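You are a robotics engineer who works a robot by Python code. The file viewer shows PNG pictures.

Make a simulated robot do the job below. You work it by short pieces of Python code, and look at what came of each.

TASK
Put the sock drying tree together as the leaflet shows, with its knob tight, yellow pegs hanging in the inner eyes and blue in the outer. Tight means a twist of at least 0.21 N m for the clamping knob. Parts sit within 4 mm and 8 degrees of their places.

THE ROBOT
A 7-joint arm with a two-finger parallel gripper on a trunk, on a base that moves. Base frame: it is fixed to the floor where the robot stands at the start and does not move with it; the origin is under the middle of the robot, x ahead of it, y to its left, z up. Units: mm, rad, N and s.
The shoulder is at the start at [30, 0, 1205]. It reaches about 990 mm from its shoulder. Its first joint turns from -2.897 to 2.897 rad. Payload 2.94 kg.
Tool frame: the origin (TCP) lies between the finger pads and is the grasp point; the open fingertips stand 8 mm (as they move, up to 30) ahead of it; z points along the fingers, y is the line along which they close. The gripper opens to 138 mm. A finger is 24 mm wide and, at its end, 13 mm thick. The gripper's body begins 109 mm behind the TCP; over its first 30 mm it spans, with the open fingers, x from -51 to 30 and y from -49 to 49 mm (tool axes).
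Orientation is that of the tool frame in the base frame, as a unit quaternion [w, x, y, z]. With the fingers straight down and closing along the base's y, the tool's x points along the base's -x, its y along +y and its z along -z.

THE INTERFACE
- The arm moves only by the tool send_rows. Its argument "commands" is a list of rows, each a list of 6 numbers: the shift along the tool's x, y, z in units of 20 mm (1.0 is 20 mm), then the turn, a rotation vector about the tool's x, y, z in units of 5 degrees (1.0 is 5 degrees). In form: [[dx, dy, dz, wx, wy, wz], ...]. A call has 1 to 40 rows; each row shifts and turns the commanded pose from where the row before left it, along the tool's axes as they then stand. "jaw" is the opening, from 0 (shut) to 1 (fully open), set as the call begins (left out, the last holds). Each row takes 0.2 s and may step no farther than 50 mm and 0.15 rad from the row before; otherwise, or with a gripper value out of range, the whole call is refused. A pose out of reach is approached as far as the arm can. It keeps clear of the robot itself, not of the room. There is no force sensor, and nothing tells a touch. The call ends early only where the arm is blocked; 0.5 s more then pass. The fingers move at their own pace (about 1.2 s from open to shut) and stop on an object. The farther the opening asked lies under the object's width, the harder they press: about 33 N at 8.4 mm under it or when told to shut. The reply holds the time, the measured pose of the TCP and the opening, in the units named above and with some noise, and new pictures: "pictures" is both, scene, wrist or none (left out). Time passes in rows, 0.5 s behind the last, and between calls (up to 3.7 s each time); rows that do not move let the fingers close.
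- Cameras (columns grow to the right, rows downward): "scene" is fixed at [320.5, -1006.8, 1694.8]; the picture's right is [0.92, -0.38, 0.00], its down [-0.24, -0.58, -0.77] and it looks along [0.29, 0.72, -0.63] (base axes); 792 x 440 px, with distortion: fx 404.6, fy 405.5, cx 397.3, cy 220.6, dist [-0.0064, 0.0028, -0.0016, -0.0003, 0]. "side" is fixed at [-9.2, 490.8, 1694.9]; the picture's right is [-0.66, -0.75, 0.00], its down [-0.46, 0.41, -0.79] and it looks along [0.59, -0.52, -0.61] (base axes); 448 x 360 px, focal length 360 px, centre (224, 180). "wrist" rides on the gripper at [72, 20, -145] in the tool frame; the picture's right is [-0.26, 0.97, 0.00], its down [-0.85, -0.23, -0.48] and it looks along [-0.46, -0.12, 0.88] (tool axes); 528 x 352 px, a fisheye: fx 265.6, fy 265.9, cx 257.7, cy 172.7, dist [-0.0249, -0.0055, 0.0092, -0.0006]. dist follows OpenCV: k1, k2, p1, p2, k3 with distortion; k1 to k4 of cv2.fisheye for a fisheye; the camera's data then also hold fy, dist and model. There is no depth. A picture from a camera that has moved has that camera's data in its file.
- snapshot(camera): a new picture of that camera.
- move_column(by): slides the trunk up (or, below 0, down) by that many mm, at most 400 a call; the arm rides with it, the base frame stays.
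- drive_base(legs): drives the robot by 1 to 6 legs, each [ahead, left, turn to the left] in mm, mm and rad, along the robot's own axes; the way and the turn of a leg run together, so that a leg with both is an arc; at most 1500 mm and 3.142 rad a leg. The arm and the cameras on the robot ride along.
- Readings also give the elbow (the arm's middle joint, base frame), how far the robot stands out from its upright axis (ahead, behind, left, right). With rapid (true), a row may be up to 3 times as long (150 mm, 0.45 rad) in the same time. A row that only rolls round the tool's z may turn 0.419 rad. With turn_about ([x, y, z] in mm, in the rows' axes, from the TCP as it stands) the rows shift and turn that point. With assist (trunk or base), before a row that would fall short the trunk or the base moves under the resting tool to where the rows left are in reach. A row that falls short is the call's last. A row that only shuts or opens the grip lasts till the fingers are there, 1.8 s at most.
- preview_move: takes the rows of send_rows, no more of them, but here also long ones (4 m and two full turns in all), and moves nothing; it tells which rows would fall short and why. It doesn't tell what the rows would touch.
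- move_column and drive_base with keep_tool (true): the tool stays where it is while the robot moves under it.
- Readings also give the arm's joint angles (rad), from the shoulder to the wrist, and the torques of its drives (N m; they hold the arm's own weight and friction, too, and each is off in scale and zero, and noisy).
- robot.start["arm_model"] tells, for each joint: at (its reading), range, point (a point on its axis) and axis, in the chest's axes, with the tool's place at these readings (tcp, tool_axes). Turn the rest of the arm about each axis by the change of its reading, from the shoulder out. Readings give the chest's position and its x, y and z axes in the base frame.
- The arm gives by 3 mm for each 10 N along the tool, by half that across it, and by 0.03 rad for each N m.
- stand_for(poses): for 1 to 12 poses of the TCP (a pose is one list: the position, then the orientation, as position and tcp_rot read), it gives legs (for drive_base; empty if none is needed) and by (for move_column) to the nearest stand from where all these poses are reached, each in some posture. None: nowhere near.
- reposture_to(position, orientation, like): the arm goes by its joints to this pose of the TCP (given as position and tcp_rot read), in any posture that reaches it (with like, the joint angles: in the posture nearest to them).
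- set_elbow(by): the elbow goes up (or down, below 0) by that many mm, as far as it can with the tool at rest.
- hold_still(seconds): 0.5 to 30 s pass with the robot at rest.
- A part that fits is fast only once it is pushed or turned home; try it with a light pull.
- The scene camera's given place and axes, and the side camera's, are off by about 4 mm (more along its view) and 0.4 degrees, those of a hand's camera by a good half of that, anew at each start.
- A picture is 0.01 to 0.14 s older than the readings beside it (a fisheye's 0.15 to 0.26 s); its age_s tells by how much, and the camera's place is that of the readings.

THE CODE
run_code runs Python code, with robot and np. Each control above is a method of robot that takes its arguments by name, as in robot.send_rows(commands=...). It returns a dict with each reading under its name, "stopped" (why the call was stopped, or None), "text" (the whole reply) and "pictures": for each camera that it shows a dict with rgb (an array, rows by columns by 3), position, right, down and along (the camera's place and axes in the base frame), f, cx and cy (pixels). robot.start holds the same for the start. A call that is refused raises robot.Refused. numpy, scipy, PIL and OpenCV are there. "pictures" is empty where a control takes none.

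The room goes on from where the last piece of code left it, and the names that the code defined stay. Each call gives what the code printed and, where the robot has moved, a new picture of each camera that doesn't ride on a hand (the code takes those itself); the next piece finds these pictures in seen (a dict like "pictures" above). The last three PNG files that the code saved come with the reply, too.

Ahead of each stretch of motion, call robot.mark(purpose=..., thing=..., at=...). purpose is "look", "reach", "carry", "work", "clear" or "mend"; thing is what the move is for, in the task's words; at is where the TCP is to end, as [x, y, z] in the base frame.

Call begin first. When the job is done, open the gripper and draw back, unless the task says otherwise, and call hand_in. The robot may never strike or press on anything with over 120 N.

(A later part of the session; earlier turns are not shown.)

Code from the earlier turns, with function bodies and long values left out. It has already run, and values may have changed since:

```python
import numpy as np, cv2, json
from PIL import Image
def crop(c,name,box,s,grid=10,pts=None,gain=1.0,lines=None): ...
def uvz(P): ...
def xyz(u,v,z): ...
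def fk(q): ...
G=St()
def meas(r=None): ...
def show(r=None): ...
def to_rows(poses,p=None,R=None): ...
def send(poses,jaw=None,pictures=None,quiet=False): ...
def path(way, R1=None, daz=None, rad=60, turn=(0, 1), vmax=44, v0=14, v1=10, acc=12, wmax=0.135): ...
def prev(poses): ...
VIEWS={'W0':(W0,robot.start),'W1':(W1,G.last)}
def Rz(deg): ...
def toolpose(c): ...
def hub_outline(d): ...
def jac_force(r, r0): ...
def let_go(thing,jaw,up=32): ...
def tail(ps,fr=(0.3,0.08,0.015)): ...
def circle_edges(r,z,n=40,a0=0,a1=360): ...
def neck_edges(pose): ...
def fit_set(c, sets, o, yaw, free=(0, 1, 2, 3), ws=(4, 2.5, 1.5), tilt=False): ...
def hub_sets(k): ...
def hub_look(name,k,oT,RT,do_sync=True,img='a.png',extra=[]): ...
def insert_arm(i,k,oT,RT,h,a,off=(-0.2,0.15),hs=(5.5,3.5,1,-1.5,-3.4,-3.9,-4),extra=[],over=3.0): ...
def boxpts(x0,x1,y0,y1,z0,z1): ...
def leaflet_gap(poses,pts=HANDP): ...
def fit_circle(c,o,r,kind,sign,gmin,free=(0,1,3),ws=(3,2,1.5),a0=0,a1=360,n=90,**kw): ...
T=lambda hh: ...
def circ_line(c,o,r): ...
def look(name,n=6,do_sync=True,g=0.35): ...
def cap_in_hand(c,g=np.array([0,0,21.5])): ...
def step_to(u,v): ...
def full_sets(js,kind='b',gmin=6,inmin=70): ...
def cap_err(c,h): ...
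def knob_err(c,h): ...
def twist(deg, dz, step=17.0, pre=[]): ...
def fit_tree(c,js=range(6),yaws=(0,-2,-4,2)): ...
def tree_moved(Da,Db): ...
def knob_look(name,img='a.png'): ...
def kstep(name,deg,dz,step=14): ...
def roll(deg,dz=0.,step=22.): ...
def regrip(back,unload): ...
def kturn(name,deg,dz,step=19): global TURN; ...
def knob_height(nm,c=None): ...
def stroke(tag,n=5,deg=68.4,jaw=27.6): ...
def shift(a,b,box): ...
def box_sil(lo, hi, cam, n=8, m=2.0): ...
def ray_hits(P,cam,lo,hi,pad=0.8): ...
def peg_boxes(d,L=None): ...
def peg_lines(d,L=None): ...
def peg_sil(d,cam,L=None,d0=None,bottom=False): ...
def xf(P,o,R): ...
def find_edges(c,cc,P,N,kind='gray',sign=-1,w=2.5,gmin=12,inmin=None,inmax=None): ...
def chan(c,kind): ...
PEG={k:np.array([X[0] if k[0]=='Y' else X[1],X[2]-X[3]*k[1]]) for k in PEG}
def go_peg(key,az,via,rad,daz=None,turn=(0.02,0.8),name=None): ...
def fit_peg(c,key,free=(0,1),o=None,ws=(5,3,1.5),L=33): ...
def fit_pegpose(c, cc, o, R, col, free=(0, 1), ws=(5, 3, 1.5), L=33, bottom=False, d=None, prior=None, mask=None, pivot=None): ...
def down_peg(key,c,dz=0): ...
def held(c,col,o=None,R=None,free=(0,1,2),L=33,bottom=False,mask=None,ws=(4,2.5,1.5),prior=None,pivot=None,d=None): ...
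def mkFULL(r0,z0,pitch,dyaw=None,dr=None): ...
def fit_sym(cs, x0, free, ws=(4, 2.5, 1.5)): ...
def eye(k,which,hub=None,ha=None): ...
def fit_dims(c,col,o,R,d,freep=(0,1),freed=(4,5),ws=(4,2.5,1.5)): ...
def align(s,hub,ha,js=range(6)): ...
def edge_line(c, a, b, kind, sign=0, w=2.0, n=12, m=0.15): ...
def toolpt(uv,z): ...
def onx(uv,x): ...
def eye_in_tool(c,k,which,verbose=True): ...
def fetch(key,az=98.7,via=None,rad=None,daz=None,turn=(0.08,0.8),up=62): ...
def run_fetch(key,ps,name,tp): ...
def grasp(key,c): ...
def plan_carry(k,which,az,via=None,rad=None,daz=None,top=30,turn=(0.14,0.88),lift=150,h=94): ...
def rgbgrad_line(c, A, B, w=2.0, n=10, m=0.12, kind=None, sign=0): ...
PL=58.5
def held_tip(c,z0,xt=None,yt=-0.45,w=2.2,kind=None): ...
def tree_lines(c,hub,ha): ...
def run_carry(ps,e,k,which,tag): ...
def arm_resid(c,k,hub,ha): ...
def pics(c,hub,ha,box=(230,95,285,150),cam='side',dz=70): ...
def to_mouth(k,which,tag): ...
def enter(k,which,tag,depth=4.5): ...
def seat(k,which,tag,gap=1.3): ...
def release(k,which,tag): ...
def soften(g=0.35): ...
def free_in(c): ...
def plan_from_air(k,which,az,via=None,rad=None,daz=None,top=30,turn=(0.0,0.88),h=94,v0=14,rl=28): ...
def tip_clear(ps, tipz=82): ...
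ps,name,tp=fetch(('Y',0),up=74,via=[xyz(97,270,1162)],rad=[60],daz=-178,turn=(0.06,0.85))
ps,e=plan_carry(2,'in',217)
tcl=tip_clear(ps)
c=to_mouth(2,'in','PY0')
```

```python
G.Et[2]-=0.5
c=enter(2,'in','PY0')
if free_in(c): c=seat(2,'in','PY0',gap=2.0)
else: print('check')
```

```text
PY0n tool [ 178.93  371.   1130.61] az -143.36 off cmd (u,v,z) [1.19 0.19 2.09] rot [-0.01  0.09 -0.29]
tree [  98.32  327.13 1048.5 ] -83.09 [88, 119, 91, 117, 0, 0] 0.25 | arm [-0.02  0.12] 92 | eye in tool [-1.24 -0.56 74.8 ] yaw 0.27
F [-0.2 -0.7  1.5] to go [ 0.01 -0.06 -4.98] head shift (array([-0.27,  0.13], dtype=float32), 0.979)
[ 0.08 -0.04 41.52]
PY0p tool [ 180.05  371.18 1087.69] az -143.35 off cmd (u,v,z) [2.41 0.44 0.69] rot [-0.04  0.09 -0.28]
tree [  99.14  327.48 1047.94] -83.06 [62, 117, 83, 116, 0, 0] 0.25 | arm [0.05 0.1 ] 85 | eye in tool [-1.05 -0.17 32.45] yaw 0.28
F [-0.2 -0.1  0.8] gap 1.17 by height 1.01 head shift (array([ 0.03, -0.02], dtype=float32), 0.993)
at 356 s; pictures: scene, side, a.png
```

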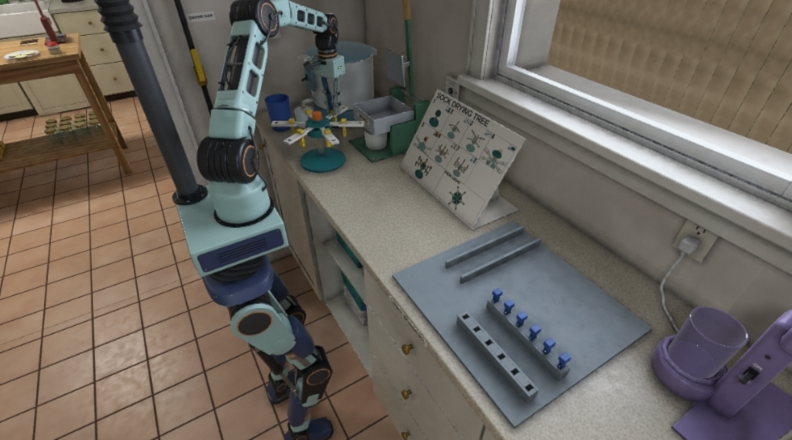

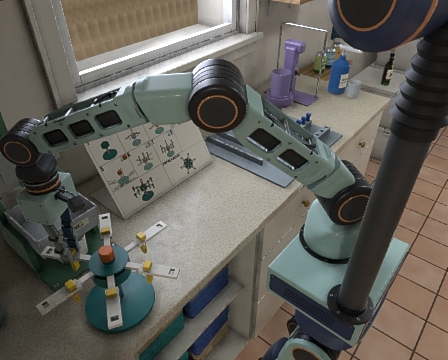

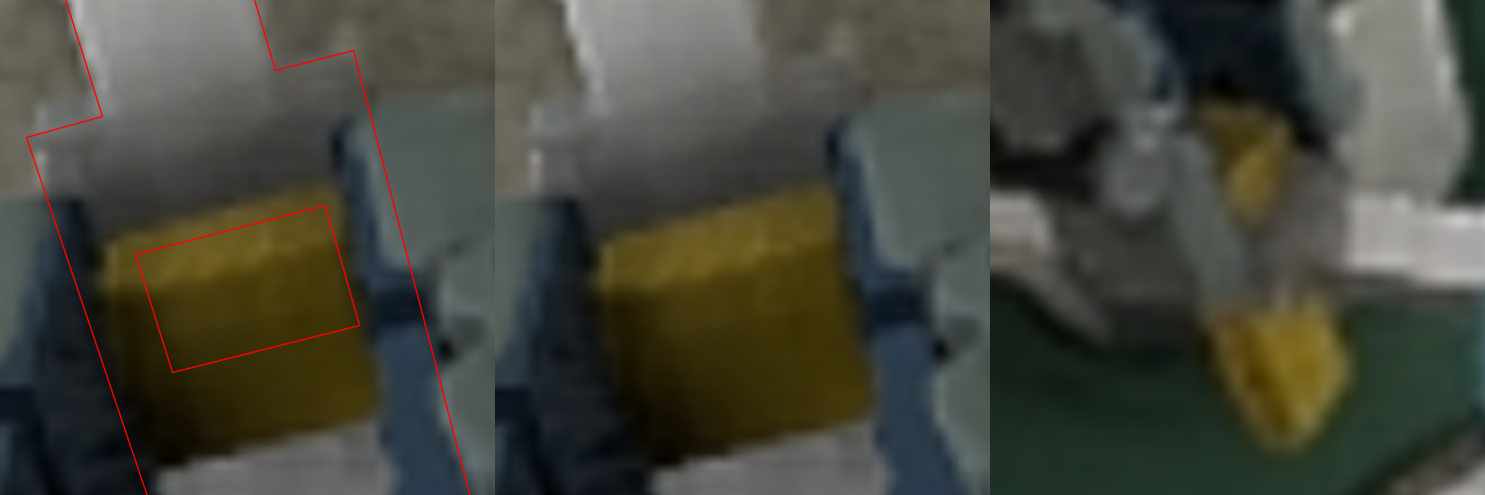

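```python
c=release(2,'in','PY0'); G.placed.append((2,'in'))
for i in range(6): PEG[('B',i)]=(180.2,-542.0-40.1*i)
ps,name,tp=fetch(('B',0),via=[xyz(179,230,1150)],rad=[60]); prev(ps); print(tip_clear(ps[3:],30))
c=run_fetch(('B',0),ps,name,tp); print(G.last['elbow'])
```

```text
PY0r tool [ 180.04  371.09 1087.69] az -143.35 off cmd (u,v,z) [2.4  0.34 0.69] rot [-0.04  0.09 -0.28]
tree [  99.03  327.48 1049.  ] -83.08 [61, 116, 101, 117, 0, 0] 0.25 | arm [0.03 0.08] 102 | eye in tool [-0.97 -0.07 31.39] yaw 0.26
opening 35.9
29 leaflet gap 172.7
preview: every row is in reach
{'knob': np.float64(57.2), 'cap': np.float64(21.3), 'pegs': np.float64(0.0)}
t 362.8 stop None p [ 770.5 -510.  1019.8] uv [ 179.4 -543.4] az 98.9 open 35.9 | err [-0.6 -1.5  2.2] [0.24 0.1  0.22]
   q [0.55, 1.07, -0.695, 0.939, 0.621, 1.311, 0.45] tq [0.0, -21.58, -3.34, -6.81, -0.09, -0.14, 0.0] base [233.5, -93.5, 0.149] chest [236.0, -92.6, 1205.7]
PB0h tool [ 179.51 -541.97 1021.13] az 98.82 off cmd (u,v,z) [-0.69  0.03  3.53] rot [0.22 0.04 0.12]
peg [ 179.53 -542.64  968.3 ] 37 0.23
[556.9, -239.3, 1354.8]
at 363 s; pictures: scene, side, b.png, a.png
```

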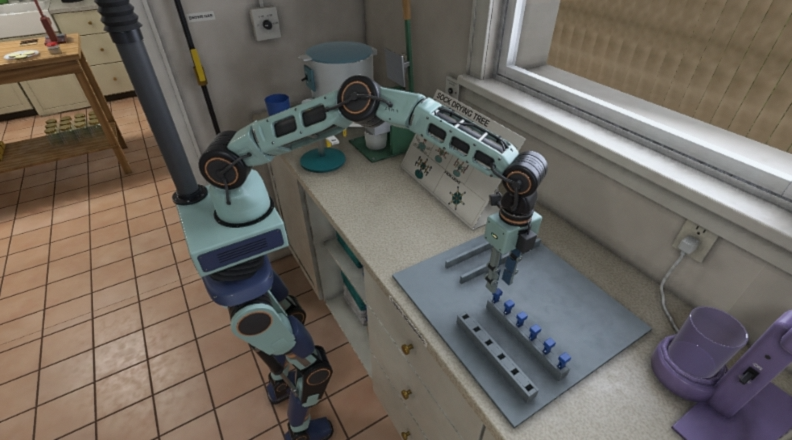

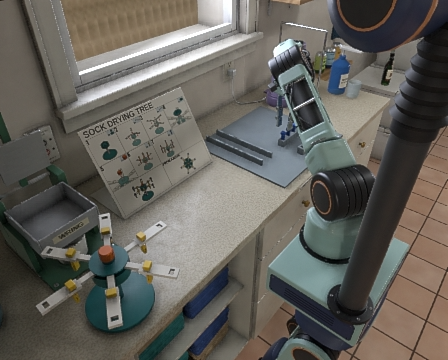

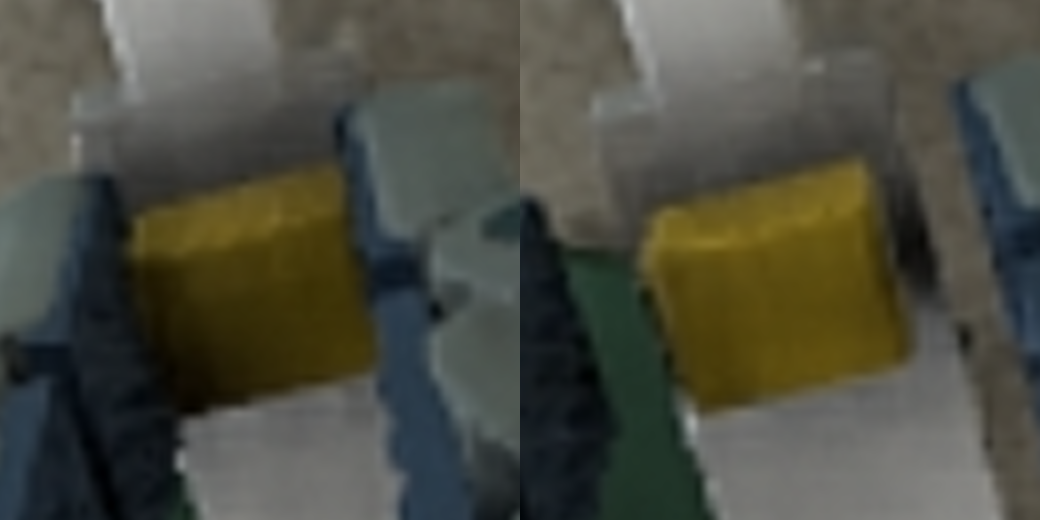

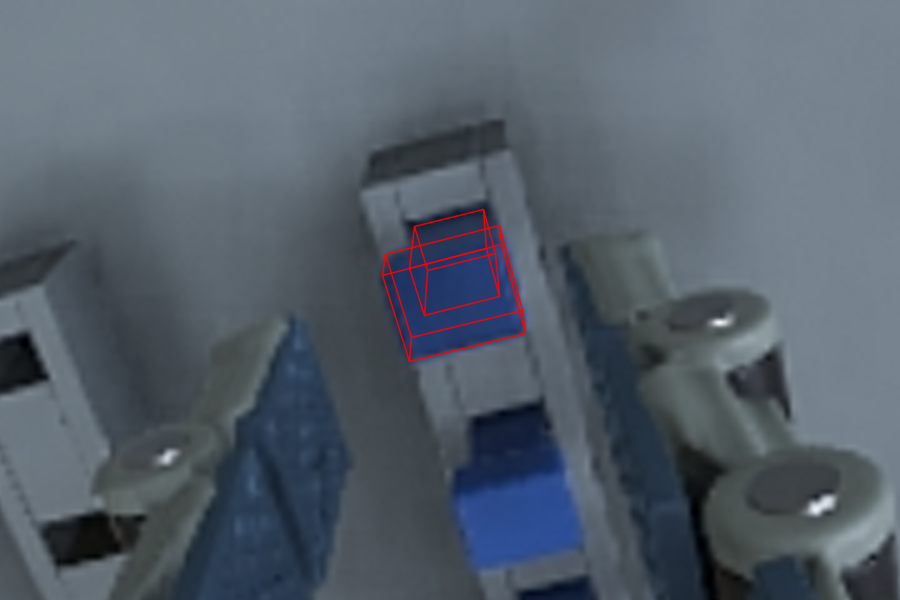

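```python
c=grasp(('B',0),c)
ps,e=plan_carry(2,'out',217,top=22); tcl=tip_clear(ps); print(tcl); print([uvz(p).round(0).tolist() for p,R in ps[-12:]])
```

```text
peg [ 179.53 -542.64  968.3 ] 37 0.23
t 364.1 stop None p [ 770.6 -509.2  988.1] uv [ 179.6 -542.6] az 98.9 open 35.9 | err [-0.   0.  -1.8] [0.24 0.1  0.22]
   q [0.553, 1.107, -0.677, 0.956, 0.63, 1.258, 0.442] tq [0.63, -21.56, -3.37, -7.37, -0.12, -0.13, 0.05] base [233.5, -93.5, 0.149] chest [235.9, -92.6, 1205.7]
PB0d tool [ 178.67 -542.83  989.56] az 98.79 off cmd (u,v,z) [-0.96 -0.19 -0.34] rot [0.19 0.02 0.09]
head in tool [ 0.98 -0.02 20.89] 37 0.18 z [21.3 19.8 21.6]
trim [0. 0. 0.]
t 365.3 stop None p [ 770.6 -509.2  988. ] uv [ 179.6 -542.6] az 98.8 open 20.0 | err [-0.   0.  -1.9] [ 0.02 -0.32  0.06]
   q [0.55, 1.1, -0.675, 0.972, 0.634, 1.243, 0.435] tq [0.34, -21.61, -3.28, -7.11, -0.11, -0.04, 0.01] base [233.5, -93.5, 0.149] chest [236.0, -92.6, 1205.7]
PB0g tool [ 179.18 -543.19  988.89] az 98.80 off cmd (u,v,z) [-0.45 -0.55 -1.01] rot [ 0.04 -0.47  0.1 ]
z0 20.59 [20.6 19.7]
32 leaflet gap 185.8 az 217.0
preview: every row is in reach
{'knob': np.float64(103.3), 'cap': np.float64(66.3), 'pegs': np.float64(31.0)}
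[[216.0, 140.0, 1164.0], [218.0, 183.0, 1165.0], [221.0, 226.0, 1167.0], [223.0, 269.0, 1168.0], [225.0, 311.0, 1170.0], [227.0, 347.0, 1171.0], [229.0, 376.0, 1172.0], [230.0, 395.0, 1164.0], [230.0, 397.0, 1155.0], [230.0, 398.0, 1152.0], [230.0, 398.0, 1151.0], [230.0, 398.0, 1151.0]]
at 365 s; pictures: scene, side, a.png
```

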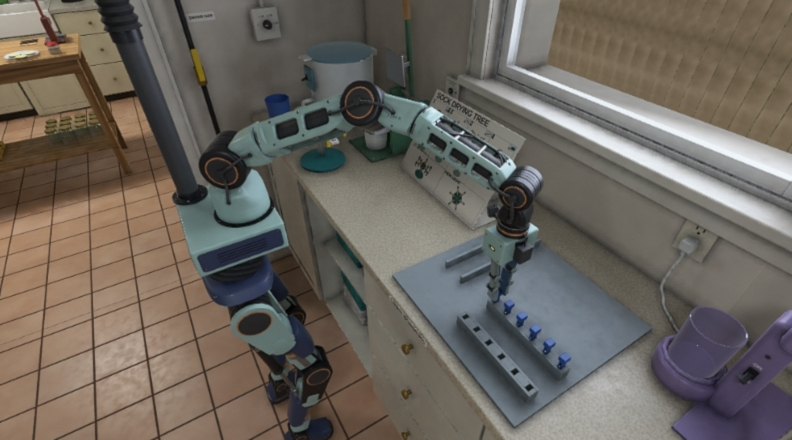

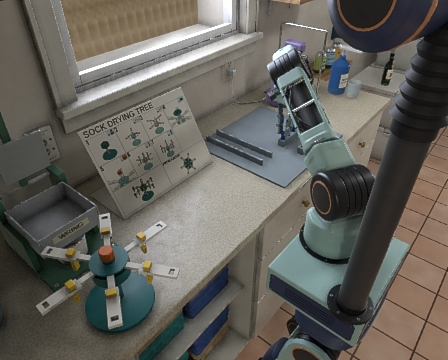

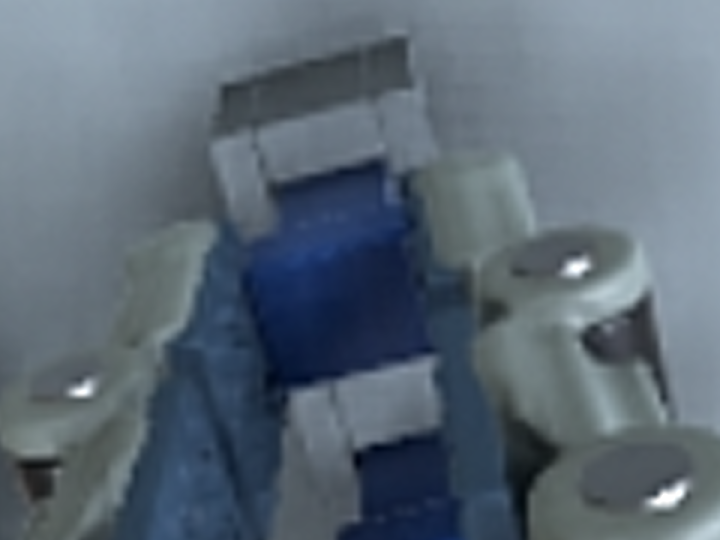

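```python
c=run_carry(ps,e,2,'out','PB0'); print(G.last['elbow'])
```

```text
t 371.8 stop None p [ 677.8  427.2 1146.7] uv [229.5 397.1] az -142.9 open 20.0 | err [-0.1 -1.1 -4.1] [ 0.07 -0.22  0.09]
   q [-0.815, 0.937, -0.197, 0.66, 0.157, 1.55, 0.194] tq [0.33, -22.03, -0.29, -8.3, -0.08, -0.11, 0.03] base [233.5, -93.5, 0.149] chest [236.0, -92.6, 1205.3]
PB0s tool [ 230.25  397.5  1147.84] az -142.75 off cmd (u,v,z) [ 0.51 -0.67 -2.96] rot [ 0.09 -0.08  0.25]
tree [  98.31  326.61 1048.88] -82.97 [0, 107, 105, 52, 0, 0] 0.14 | arm [-0.02  0.08] 106 | eye in tool [ 0.93  0.29 91.66] yaw -0.21
head x 0.53 (0.19) tip x 0.57 (0.15) left -8.16 (0.39) right 6.79 (0.37) g [32, 45, 79, 41]
to go [ 0.36  1.55 12.57]
[448.3, 160.6, 1392.4]
at 372 s; pictures: scene, side, a.png, b.png
```

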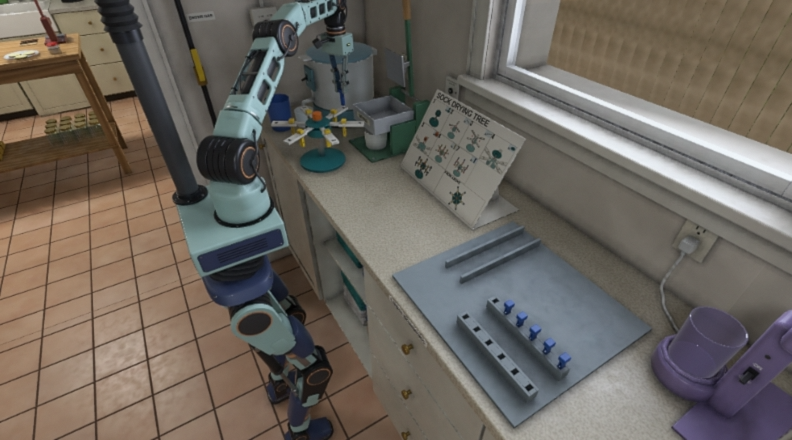

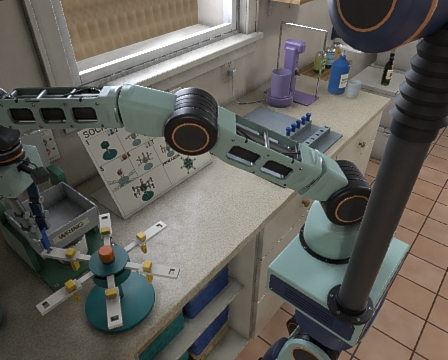

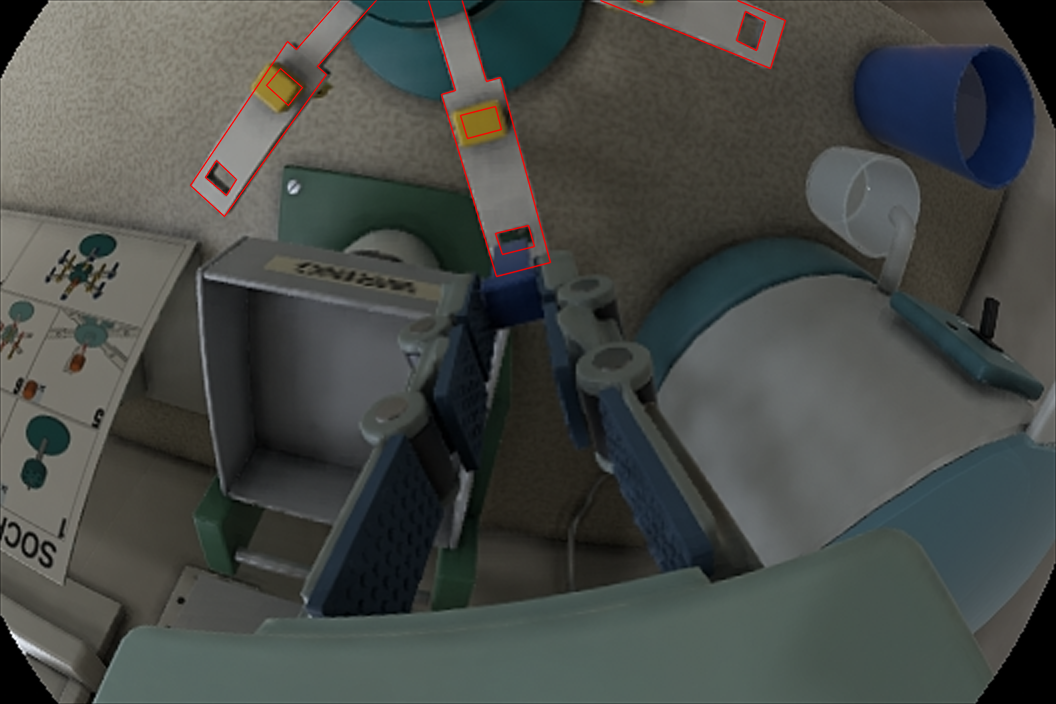

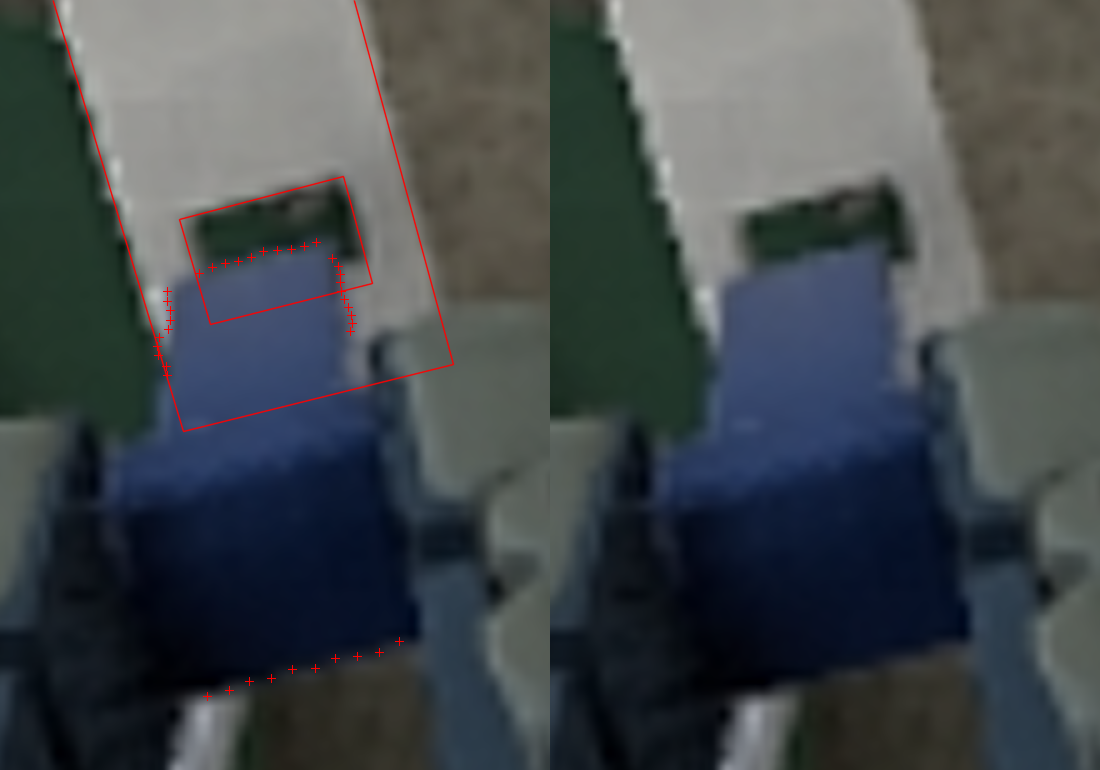

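```python
G.tip=np.array([0.45,-0.65,G.z0+PL]); G.xh=0.5
G.Et[2]-=0.5; soften()
c=to_mouth(2,'out','PB0'); show()
```

```text
PB0m tool [ 229.5   399.75 1138.69] az -142.87 off cmd (u,v,z) [-0.21  1.87 -0.09] rot [ 0.08 -0.08  0.19]
tree [  97.63  328.56 1048.96] -83.12 [0, 109, 97, 42, 0, 0] 0.13 | arm [-0.01  0.03] 99 | eye in tool [ 1.04 -0.47 82.42] yaw -0.25
to go [0.59 0.18 3.33]
t 372.8 stop None p [ 678.4  427.4 1138.9] uv [230.1 397.2] az -142.9 open 20.0 | err [ 0.5 -0.6  0.1] [ 0.04 -0.19  0.15]
   q [-0.82, 0.932, -0.195, 0.696, 0.155, 1.52, 0.194] tq [0.16, -22.23, -0.39, -8.43, -0.13, -0.14, 0.05] base [233.6, -93.5, 0.149] chest [235.9, -92.6, 1205.3]
at 373 s; pictures: scene, side, a.png
```

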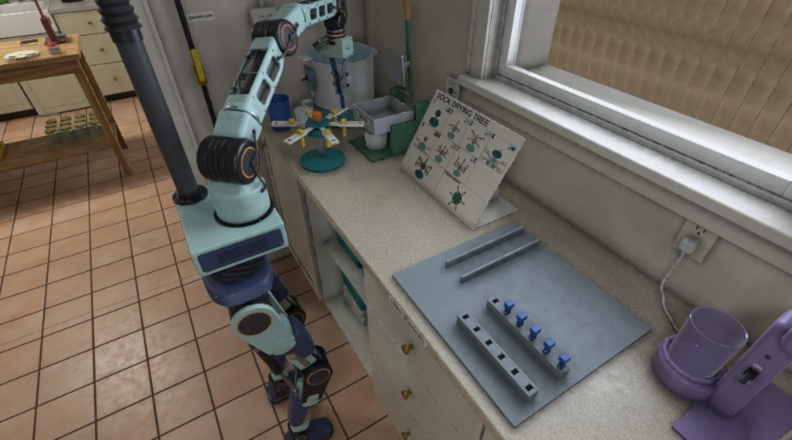

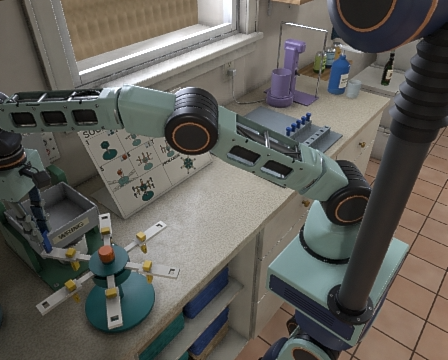

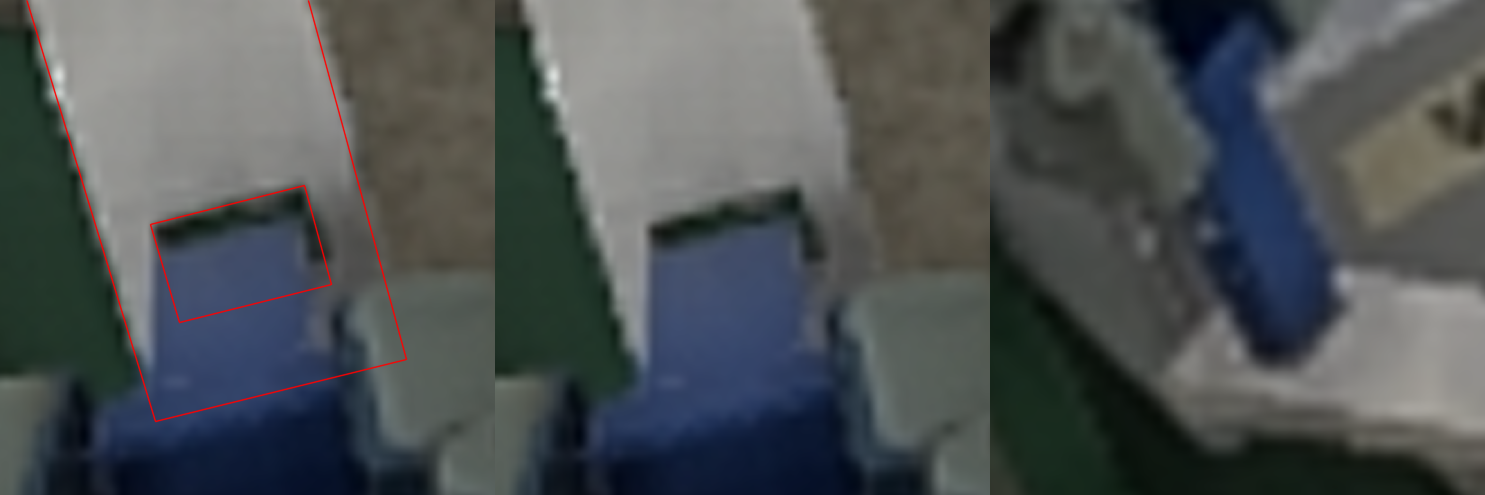

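```python
G.Et[1]+=0.12
c=enter(2,'out','PB0',depth=4.0); show()
```

```text
PB0n tool [ 229.82  398.12 1130.98] az -143.31 off cmd (u,v,z) [ 0.52  0.25 -0.46] rot [-0.09  0.02 -0.25]
tree [  98.54  326.78 1048.63] -83.05 [0, 108, 97, 32, 0, 0] 0.14 | arm [-0.15 -0.  ] 98 | eye in tool [ 0.46 -0.63 75.05] yaw 0.27
F [0.3 1.5 0.7] to go [ 0.01  0.02 -4.04] head shift (array([0.02, 0.02], dtype=float32), 0.988)
t 374.3 stop None p [ 676.6  428.1 1131.8] uv [228.4 398.1] az -143.4 open 20.0 | err [-0.9  0.1  0.4] [ 0.01 -0.08 -0.32]
   q [-0.822, 0.932, -0.197, 0.714, 0.155, 1.504, 0.201] tq [0.71, -21.53, -0.63, -8.1, -0.26, 0.47, -0.01] base [233.5, -93.5, 0.149] chest [236.0, -92.4, 1205.3]
at 374 s; pictures: scene, side, a.png
```

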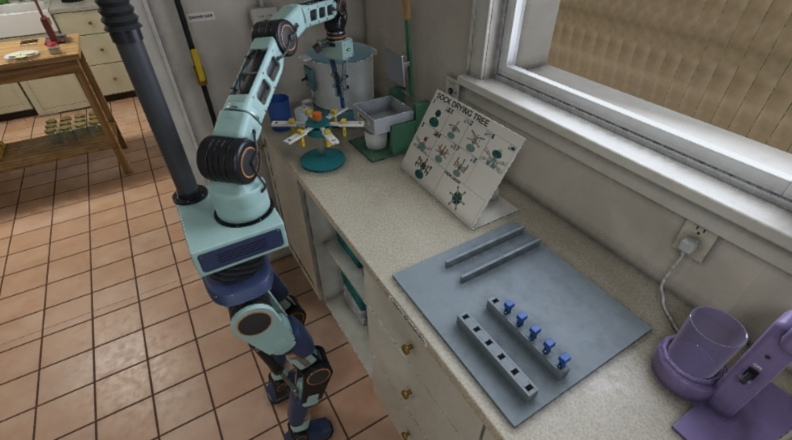

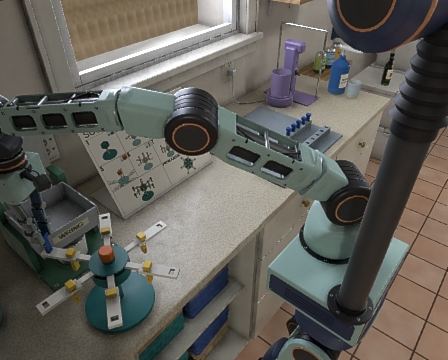

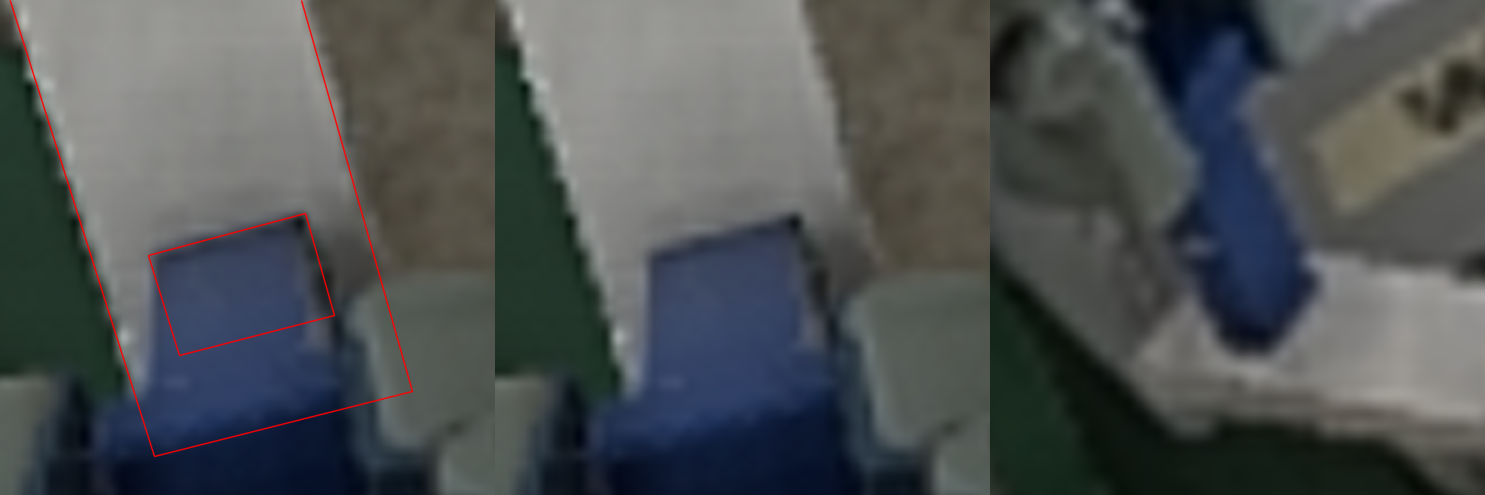

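```python
for i in range(5):
    r=robot.snapshot(camera='wrist'); print(r.get('time_s'),r.get('joint torques'),r.get('joint angles'))
print([ (l[2]['time_s'],l[2]['joint torques'][4:6]) for l in G.log[-32:]])
Image.fromarray(np.hstack([crop(G.c0,None,(238,108,280,150),16,grid=0,gain=1.6),crop(c,None,(238,108,280,150),16,grid=0,gain=1.6)])).save('a.png')
print(held_tip(G.c0,G.z0)[0]); hub,ha,_,_=fit_tree(c,yaws=(0,)); arm_resid(c,2,hub,ha); arm_resid(c,1,hub,ha)
```

```text
None None None
None None None
None None None
None None None
None None None
[(294.2, [-0.1, -0.07]), (299.9, [-0.08, -0.14]), (301.2, [-0.09, -0.16]), (302.4, [-0.08, -0.05]), (309.4, [-0.11, -0.18]), (310.2, [-0.06, -0.14]), (311.2, [-0.1, -0.13]), (312.9, [-0.13, -0.01]), (313.6, [-0.06, -0.07]), (319.7, [-0.1, -0.14]), (321.0, [-0.07, -0.16]), (322.2, [-0.11, -0.04]), (324.7, [-0.01, 0.05]), (332.6, [-0.22, -0.16]), (333.5, [-0.22, 0.03]), (334.4, [-0.14, -0.19]), (335.8, [-0.1, -0.17]), (336.8, [-0.14, -0.05]), (343.7, [-0.06, -0.18]), (345.0, [-0.07, -0.14]), (346.2, [-0.14, -0.08]), (352.5, [-0.14, -0.1]), (353.3, [-0.13, -0.09]), (354.3, [0.01, 0.18]), (355.9, [-0.09, -0.08]), (356.9, [-0.1, -0.05]), (362.8, [-0.09, -0.14]), (364.1, [-0.12, -0.13]), (365.3, [-0.11, -0.04]), (371.8, [-0.08, -0.11]), (372.8, [-0.13, -0.14]), (374.3, [-0.26, 0.47])]
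head x 0.56 (0.18) tip x 2.94 (1.23) left -7.26 (0.26) right 7.03 (0.30) g [35, 48, 80, 48]
[ 2.9431687  -0.3621108  79.08941481]
end -1.21(5) | side+ 0.34(24) | side- -0.10(30) | in x-1 -1.55(4) | out y+1 0.50(2) | out x-1 -0.13(7) | out y-1 -0.82(3)
end 0.07(10) | side+ -0.07(27) | side- 0.18(26) | in y+1 1.62(2) | out x+1 0.01(7) | out y+1 0.22(4) | out x-1 0.08(7) | out y-1 -0.00(4)
at 374 s; pictures: a.png
```

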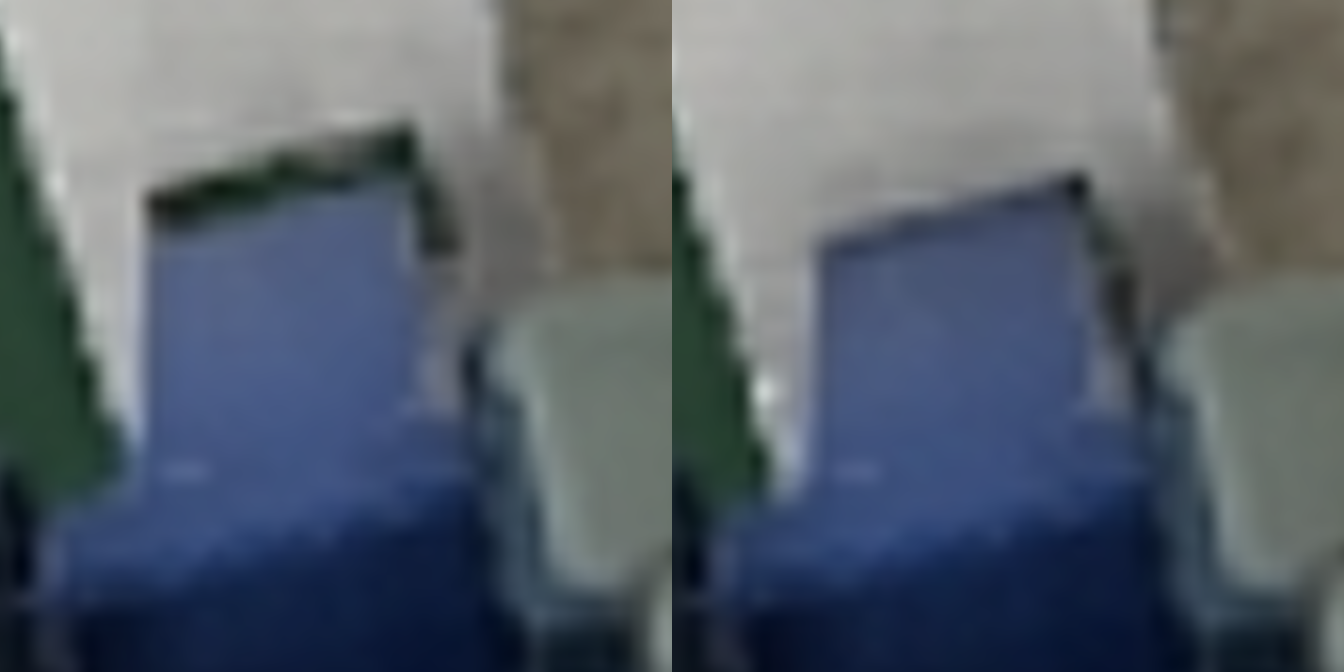

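```python
R=G.cR; ps=[(G.cp+R@np.array([-0.4,-0.1,3.5]),R),(G.cp+R@np.array([-0.45,-0.1,9]),R),(G.cp+R@np.array([-0.45,-0.1,13]),R),(G.cp+R@np.array([-0.45,-0.1,14]),R)]
send(ps); c=look('PB0o',do_sync=False); print('F',jac_force(G.last,G.r0)); G.Et,G.yaw,hub,ha=eye_in_tool(c,2,'out'); print((G.Et-G.tip).round(2),shift(G.c0,c,(240,138,274,166))); pics(c,hub,ha)
```

```text
t 375.6 stop None p [ 677.6  427.4 1119. ] uv [229.3 397.3] az -143.4 open 20.0 | err [-0.3 -0.8  1.6] [ 0.01 -0.08 -0.32]
   q [-0.824, 0.929, -0.195, 0.759, 0.155, 1.463, 0.197] tq [0.79, -21.09, -0.91, -7.08, -0.5, 0.73, 0.03] base [233.6, -93.5, 0.149] chest [236.0, -92.4, 1205.3]
PB0o tool [ 229.26  397.59 1117.95] az -143.42 off cmd (u,v,z) [-0.48 -0.41  0.51] rot [ 0.08 -0.05 -0.36]
F [1.2 3.2 1.3]
tree [  97.91  326.92 1047.87] -83.16 [0, 107, 91, 31, 0, 0] 0.16 | arm [-0.07 -0.05] 90 | eye in tool [ 0.31 -0.46 62.78] yaw 0.26
[ -0.14   0.19 -16.3 ] (array([-0.07,  0.01], dtype=float32), 0.977)
at 376 s; pictures: scene, side, a.png
```

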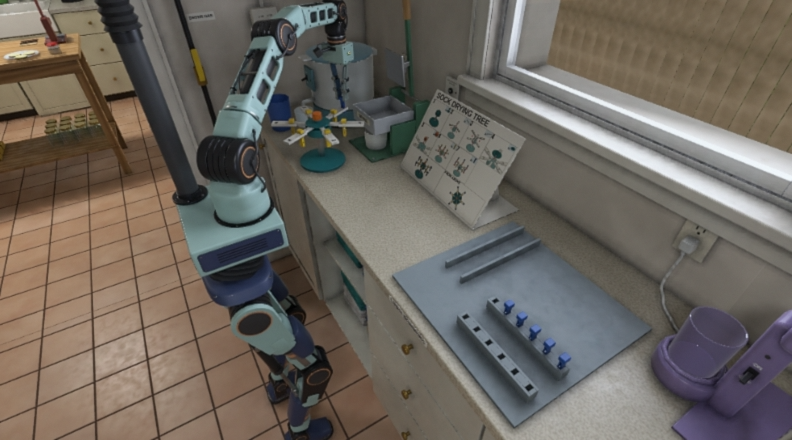

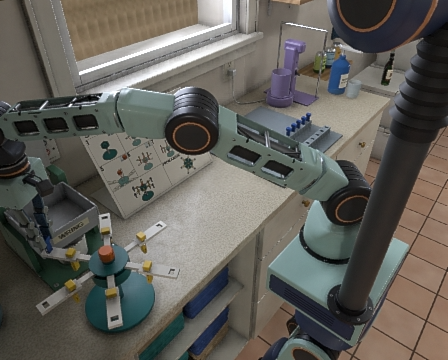

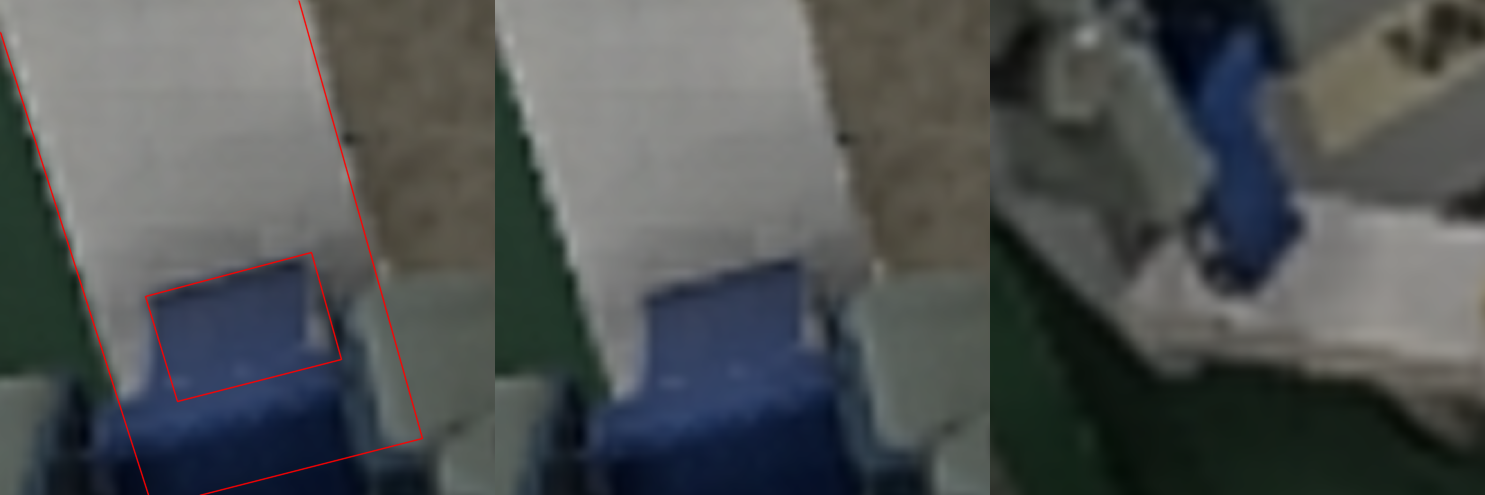

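```python
def tool_force():
    r=G.last; q=np.array(r['joint angles']); T=fk(q); J=np.zeros((3,7))
    for i in range(7):
        dq=q.copy(); dq[i]+=1e-5; J[:,i]=(fk(dq)[:3,3]-T[:3,3])/1e-5/1000
    Rb=Rz(np.degrees(r['robot x, y, heading'][2])); dt=np.array(r['joint torques'])-np.array(G.r0['joint torques']); w=1/np.array([0.3,0.6,0.25,0.5,0.06,0.07,0.05])
    F=np.linalg.lstsq((J.T*w[:,None]),-dt*w,rcond=None)[0]; return (G.cR.T@Rb@F).round(1)
print('tool force',tool_force())
R=G.cR; l=np.array([-0.8,0.5,0]); ps=[(G.cp+R@(l*0.9+[0,0,2.5]),R),(G.cp+R@(l+[0,0,8]),R),(G.cp+R@(l+[0,0,12]),R),(G.cp+R@(l+[0,0,13]),R)]
send(ps); c=look('PB0q',do_sync=False); print('F',jac_force(G.last,G.r0),'tool force',tool_force()); G.Et,G.yaw,hub,ha=eye_in_tool(c,2,'out'); print((G.Et-G.tip).round(2),shift(G.c0,c,(240,138,274,166))); pics(c,hub,ha,box=(230,105,285,160))
```

```text
tool force [-2.9  1.9 -1.2]
t 376.6 stop None p [ 677.   427.3 1104.8] uv [228.7 397.3] az -143.5 open 20.0 | err [-1.2 -1.8  0.4] [-0.25 -0.04 -0.47]
   q [-0.826, 0.941, -0.194, 0.775, 0.154, 1.44, 0.197] tq [0.64, -21.74, -0.38, -8.56, -0.09, -0.05, 0.01] base [233.5, -93.5, 0.149] chest [236.0, -92.6, 1205.3]
PB0q tool [ 229.2   398.23 1104.86] az -143.42 off cmd (u,v,z) [-1.02 -0.6   0.41] rot [-0.2   0.09 -0.35]
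F [-0.6 -0.1  0.6] tool force [-0.3  0.1 -0.3]
tree [  97.57  327.37 1048.38] -83.12 [0, 106, 88, 26, 0, 0] 0.16 | arm [-0.1  -0.07] 85 | eye in tool [ 0.41 -0.28 49.18] yaw 0.30
[ -0.04   0.37 -29.91] (array([0.18, 0.08], dtype=float32), 0.928)
at 377 s; pictures: scene, side, a.png
```

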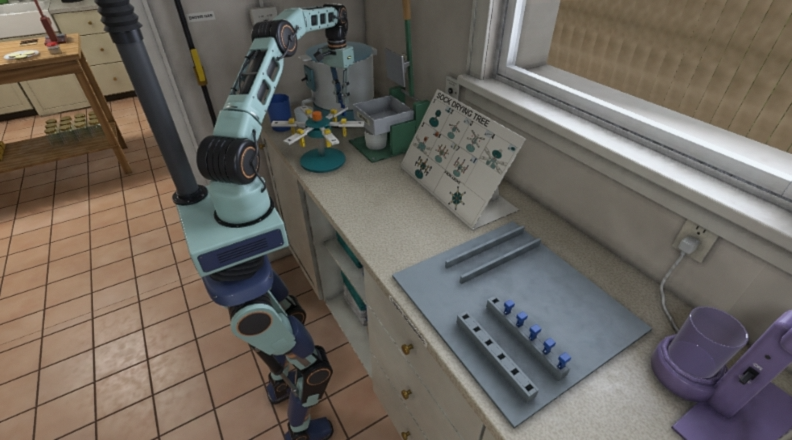

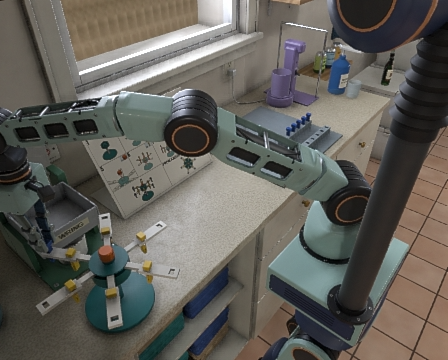

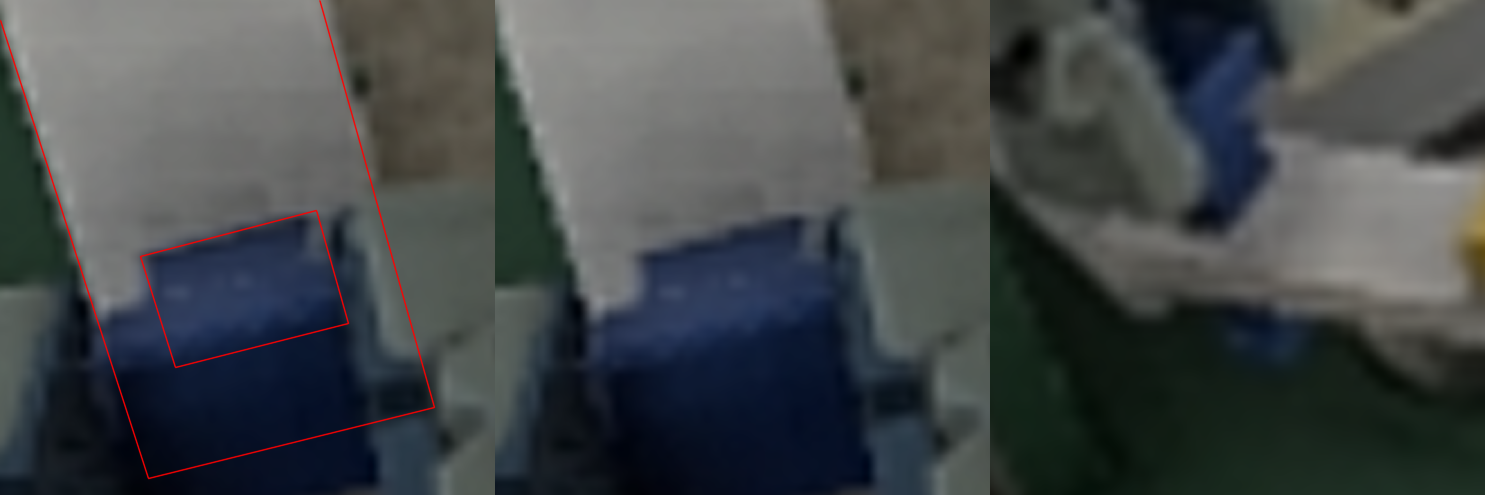

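```python
def seat2(k,which,tag,gap=2.5,lat=(0,0)):
    p,R=toolpose(VIEWS[[n for n in VIEWS][-1]][0]); zc=0.5*(p[2]+meas(G.last)[0][2])-1055.8; ez=0.6*G.Et[2]+0.4*zc
    d=np.r_[lat,ez-(G.z0+10+gap)]; tp=G.cp+G.cR@d; print(d.round(2)); assert 8<d[2]<48
    ps=tail(path([G.cp+G.cR@np.r_[lat,d[2]*0.25],tp],rad=[2],vmax=13,v0=6,v1=3,acc=3.5),fr=(0.2,)); send(ps,quiet=True)
    c=look(tag+'p',do_sync=False); F=jac_force(G.last,G.r0); G.Et,G.yaw,hub,ha=eye_in_tool(c,k,which); p,R=toolpose(c)
    print('F',F,'tool',tool_force(),'gap %.2f'%(G.Et[2]-G.z0-10),'by height %.2f'%(0.5*(p[2]+meas(G.last)[0][2])-G.z0-10-1055.8)); pics(c,hub,ha,box=(230,115,285,170),dz=50); G.c1=c; return c
c=seat2(2,'out','PB0',lat=(-0.15,0))
```

```text
[-0.15  0.   16.03]
PB0p tool [ 230.2   397.8  1088.41] az -143.47 off cmd (u,v,z) [-0.16 -1.1  -0.  ] rot [-0.31  0.08 -0.41]
tree [  97.97  326.06 1048.11] -83.19 [0, 102, 75, 30, 0, 0] 0.16 | arm [-0.1   0.07] 74 | eye in tool [ 1.35 -0.8  33.01] yaw 0.28
F [-0.3 -0.2 -0.1] tool [-0.  -0.   0.2] gap 2.42 by height 2.37
at 378 s; pictures: scene, side, a.png
```

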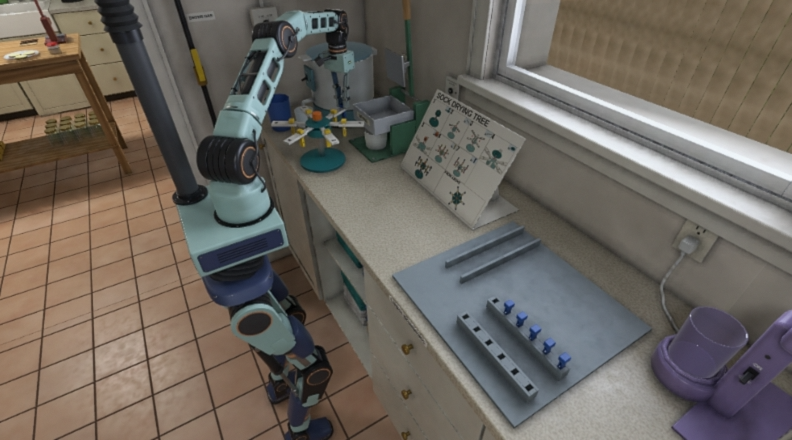

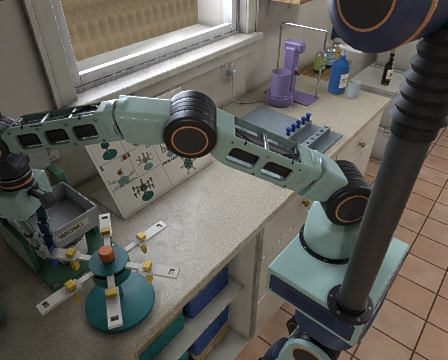

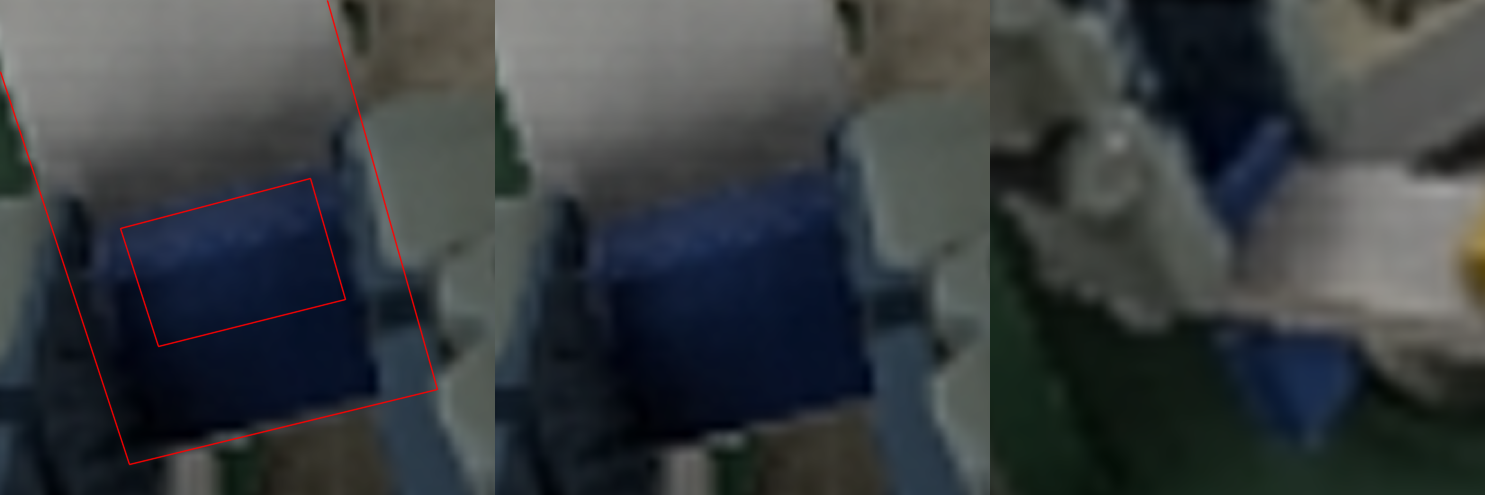

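```python
c=release(2,'out','PB0'); G.placed.append((2,'out'))
ps,name,tp=fetch(('B',1),via=[xyz(215,220,1150)],rad=[60]); prev(ps)
t=robot.preview_move(commands=to_rows(ps))['text']; assert 'every row' in t
c=run_fetch(('B',1),ps,name,tp); print(G.last['elbow'])
```

```text
PB0r tool [ 230.5   397.78 1088.52] az -143.46 off cmd (u,v,z) [ 0.14 -1.12  0.1 ] rot [-0.31  0.07 -0.4 ]
tree [  98.12  326.73 1048.92] -83.16 [0, 102, 81, 33, 0, 0] 0.15 | arm [0.   0.05] 80 | eye in tool [ 1.07 -0.06 32.3 ] yaw 0.30
opening 35.9
30 leaflet gap 162.2
preview: every row is in reach
t 384.7 stop None p [ 777.6 -547.8 1017.8] uv [ 180.7 -581.8] az 98.8 open 35.9 | err [0.4 0.3 0.2] [0.16 0.01 0.06]
   q [0.679, 1.194, -0.677, 0.653, 0.632, 1.426, 0.492] tq [0.31, -23.41, -2.42, -6.7, -0.07, -0.16, 0.02] base [233.5, -93.5, 0.149] chest [236.0, -92.8, 1205.9]
PB1h tool [ 180.95 -581.54 1019.  ] az 98.74 off cmd (u,v,z) [0.75 0.56 1.4 ] rot [ 0.22 -0.12  0.04]
peg [ 179.7  -583.09  968.3 ] 37 0.18
[553.2, -281.8, 1314.3]
at 385 s; pictures: scene, side, b.png, a.png
```

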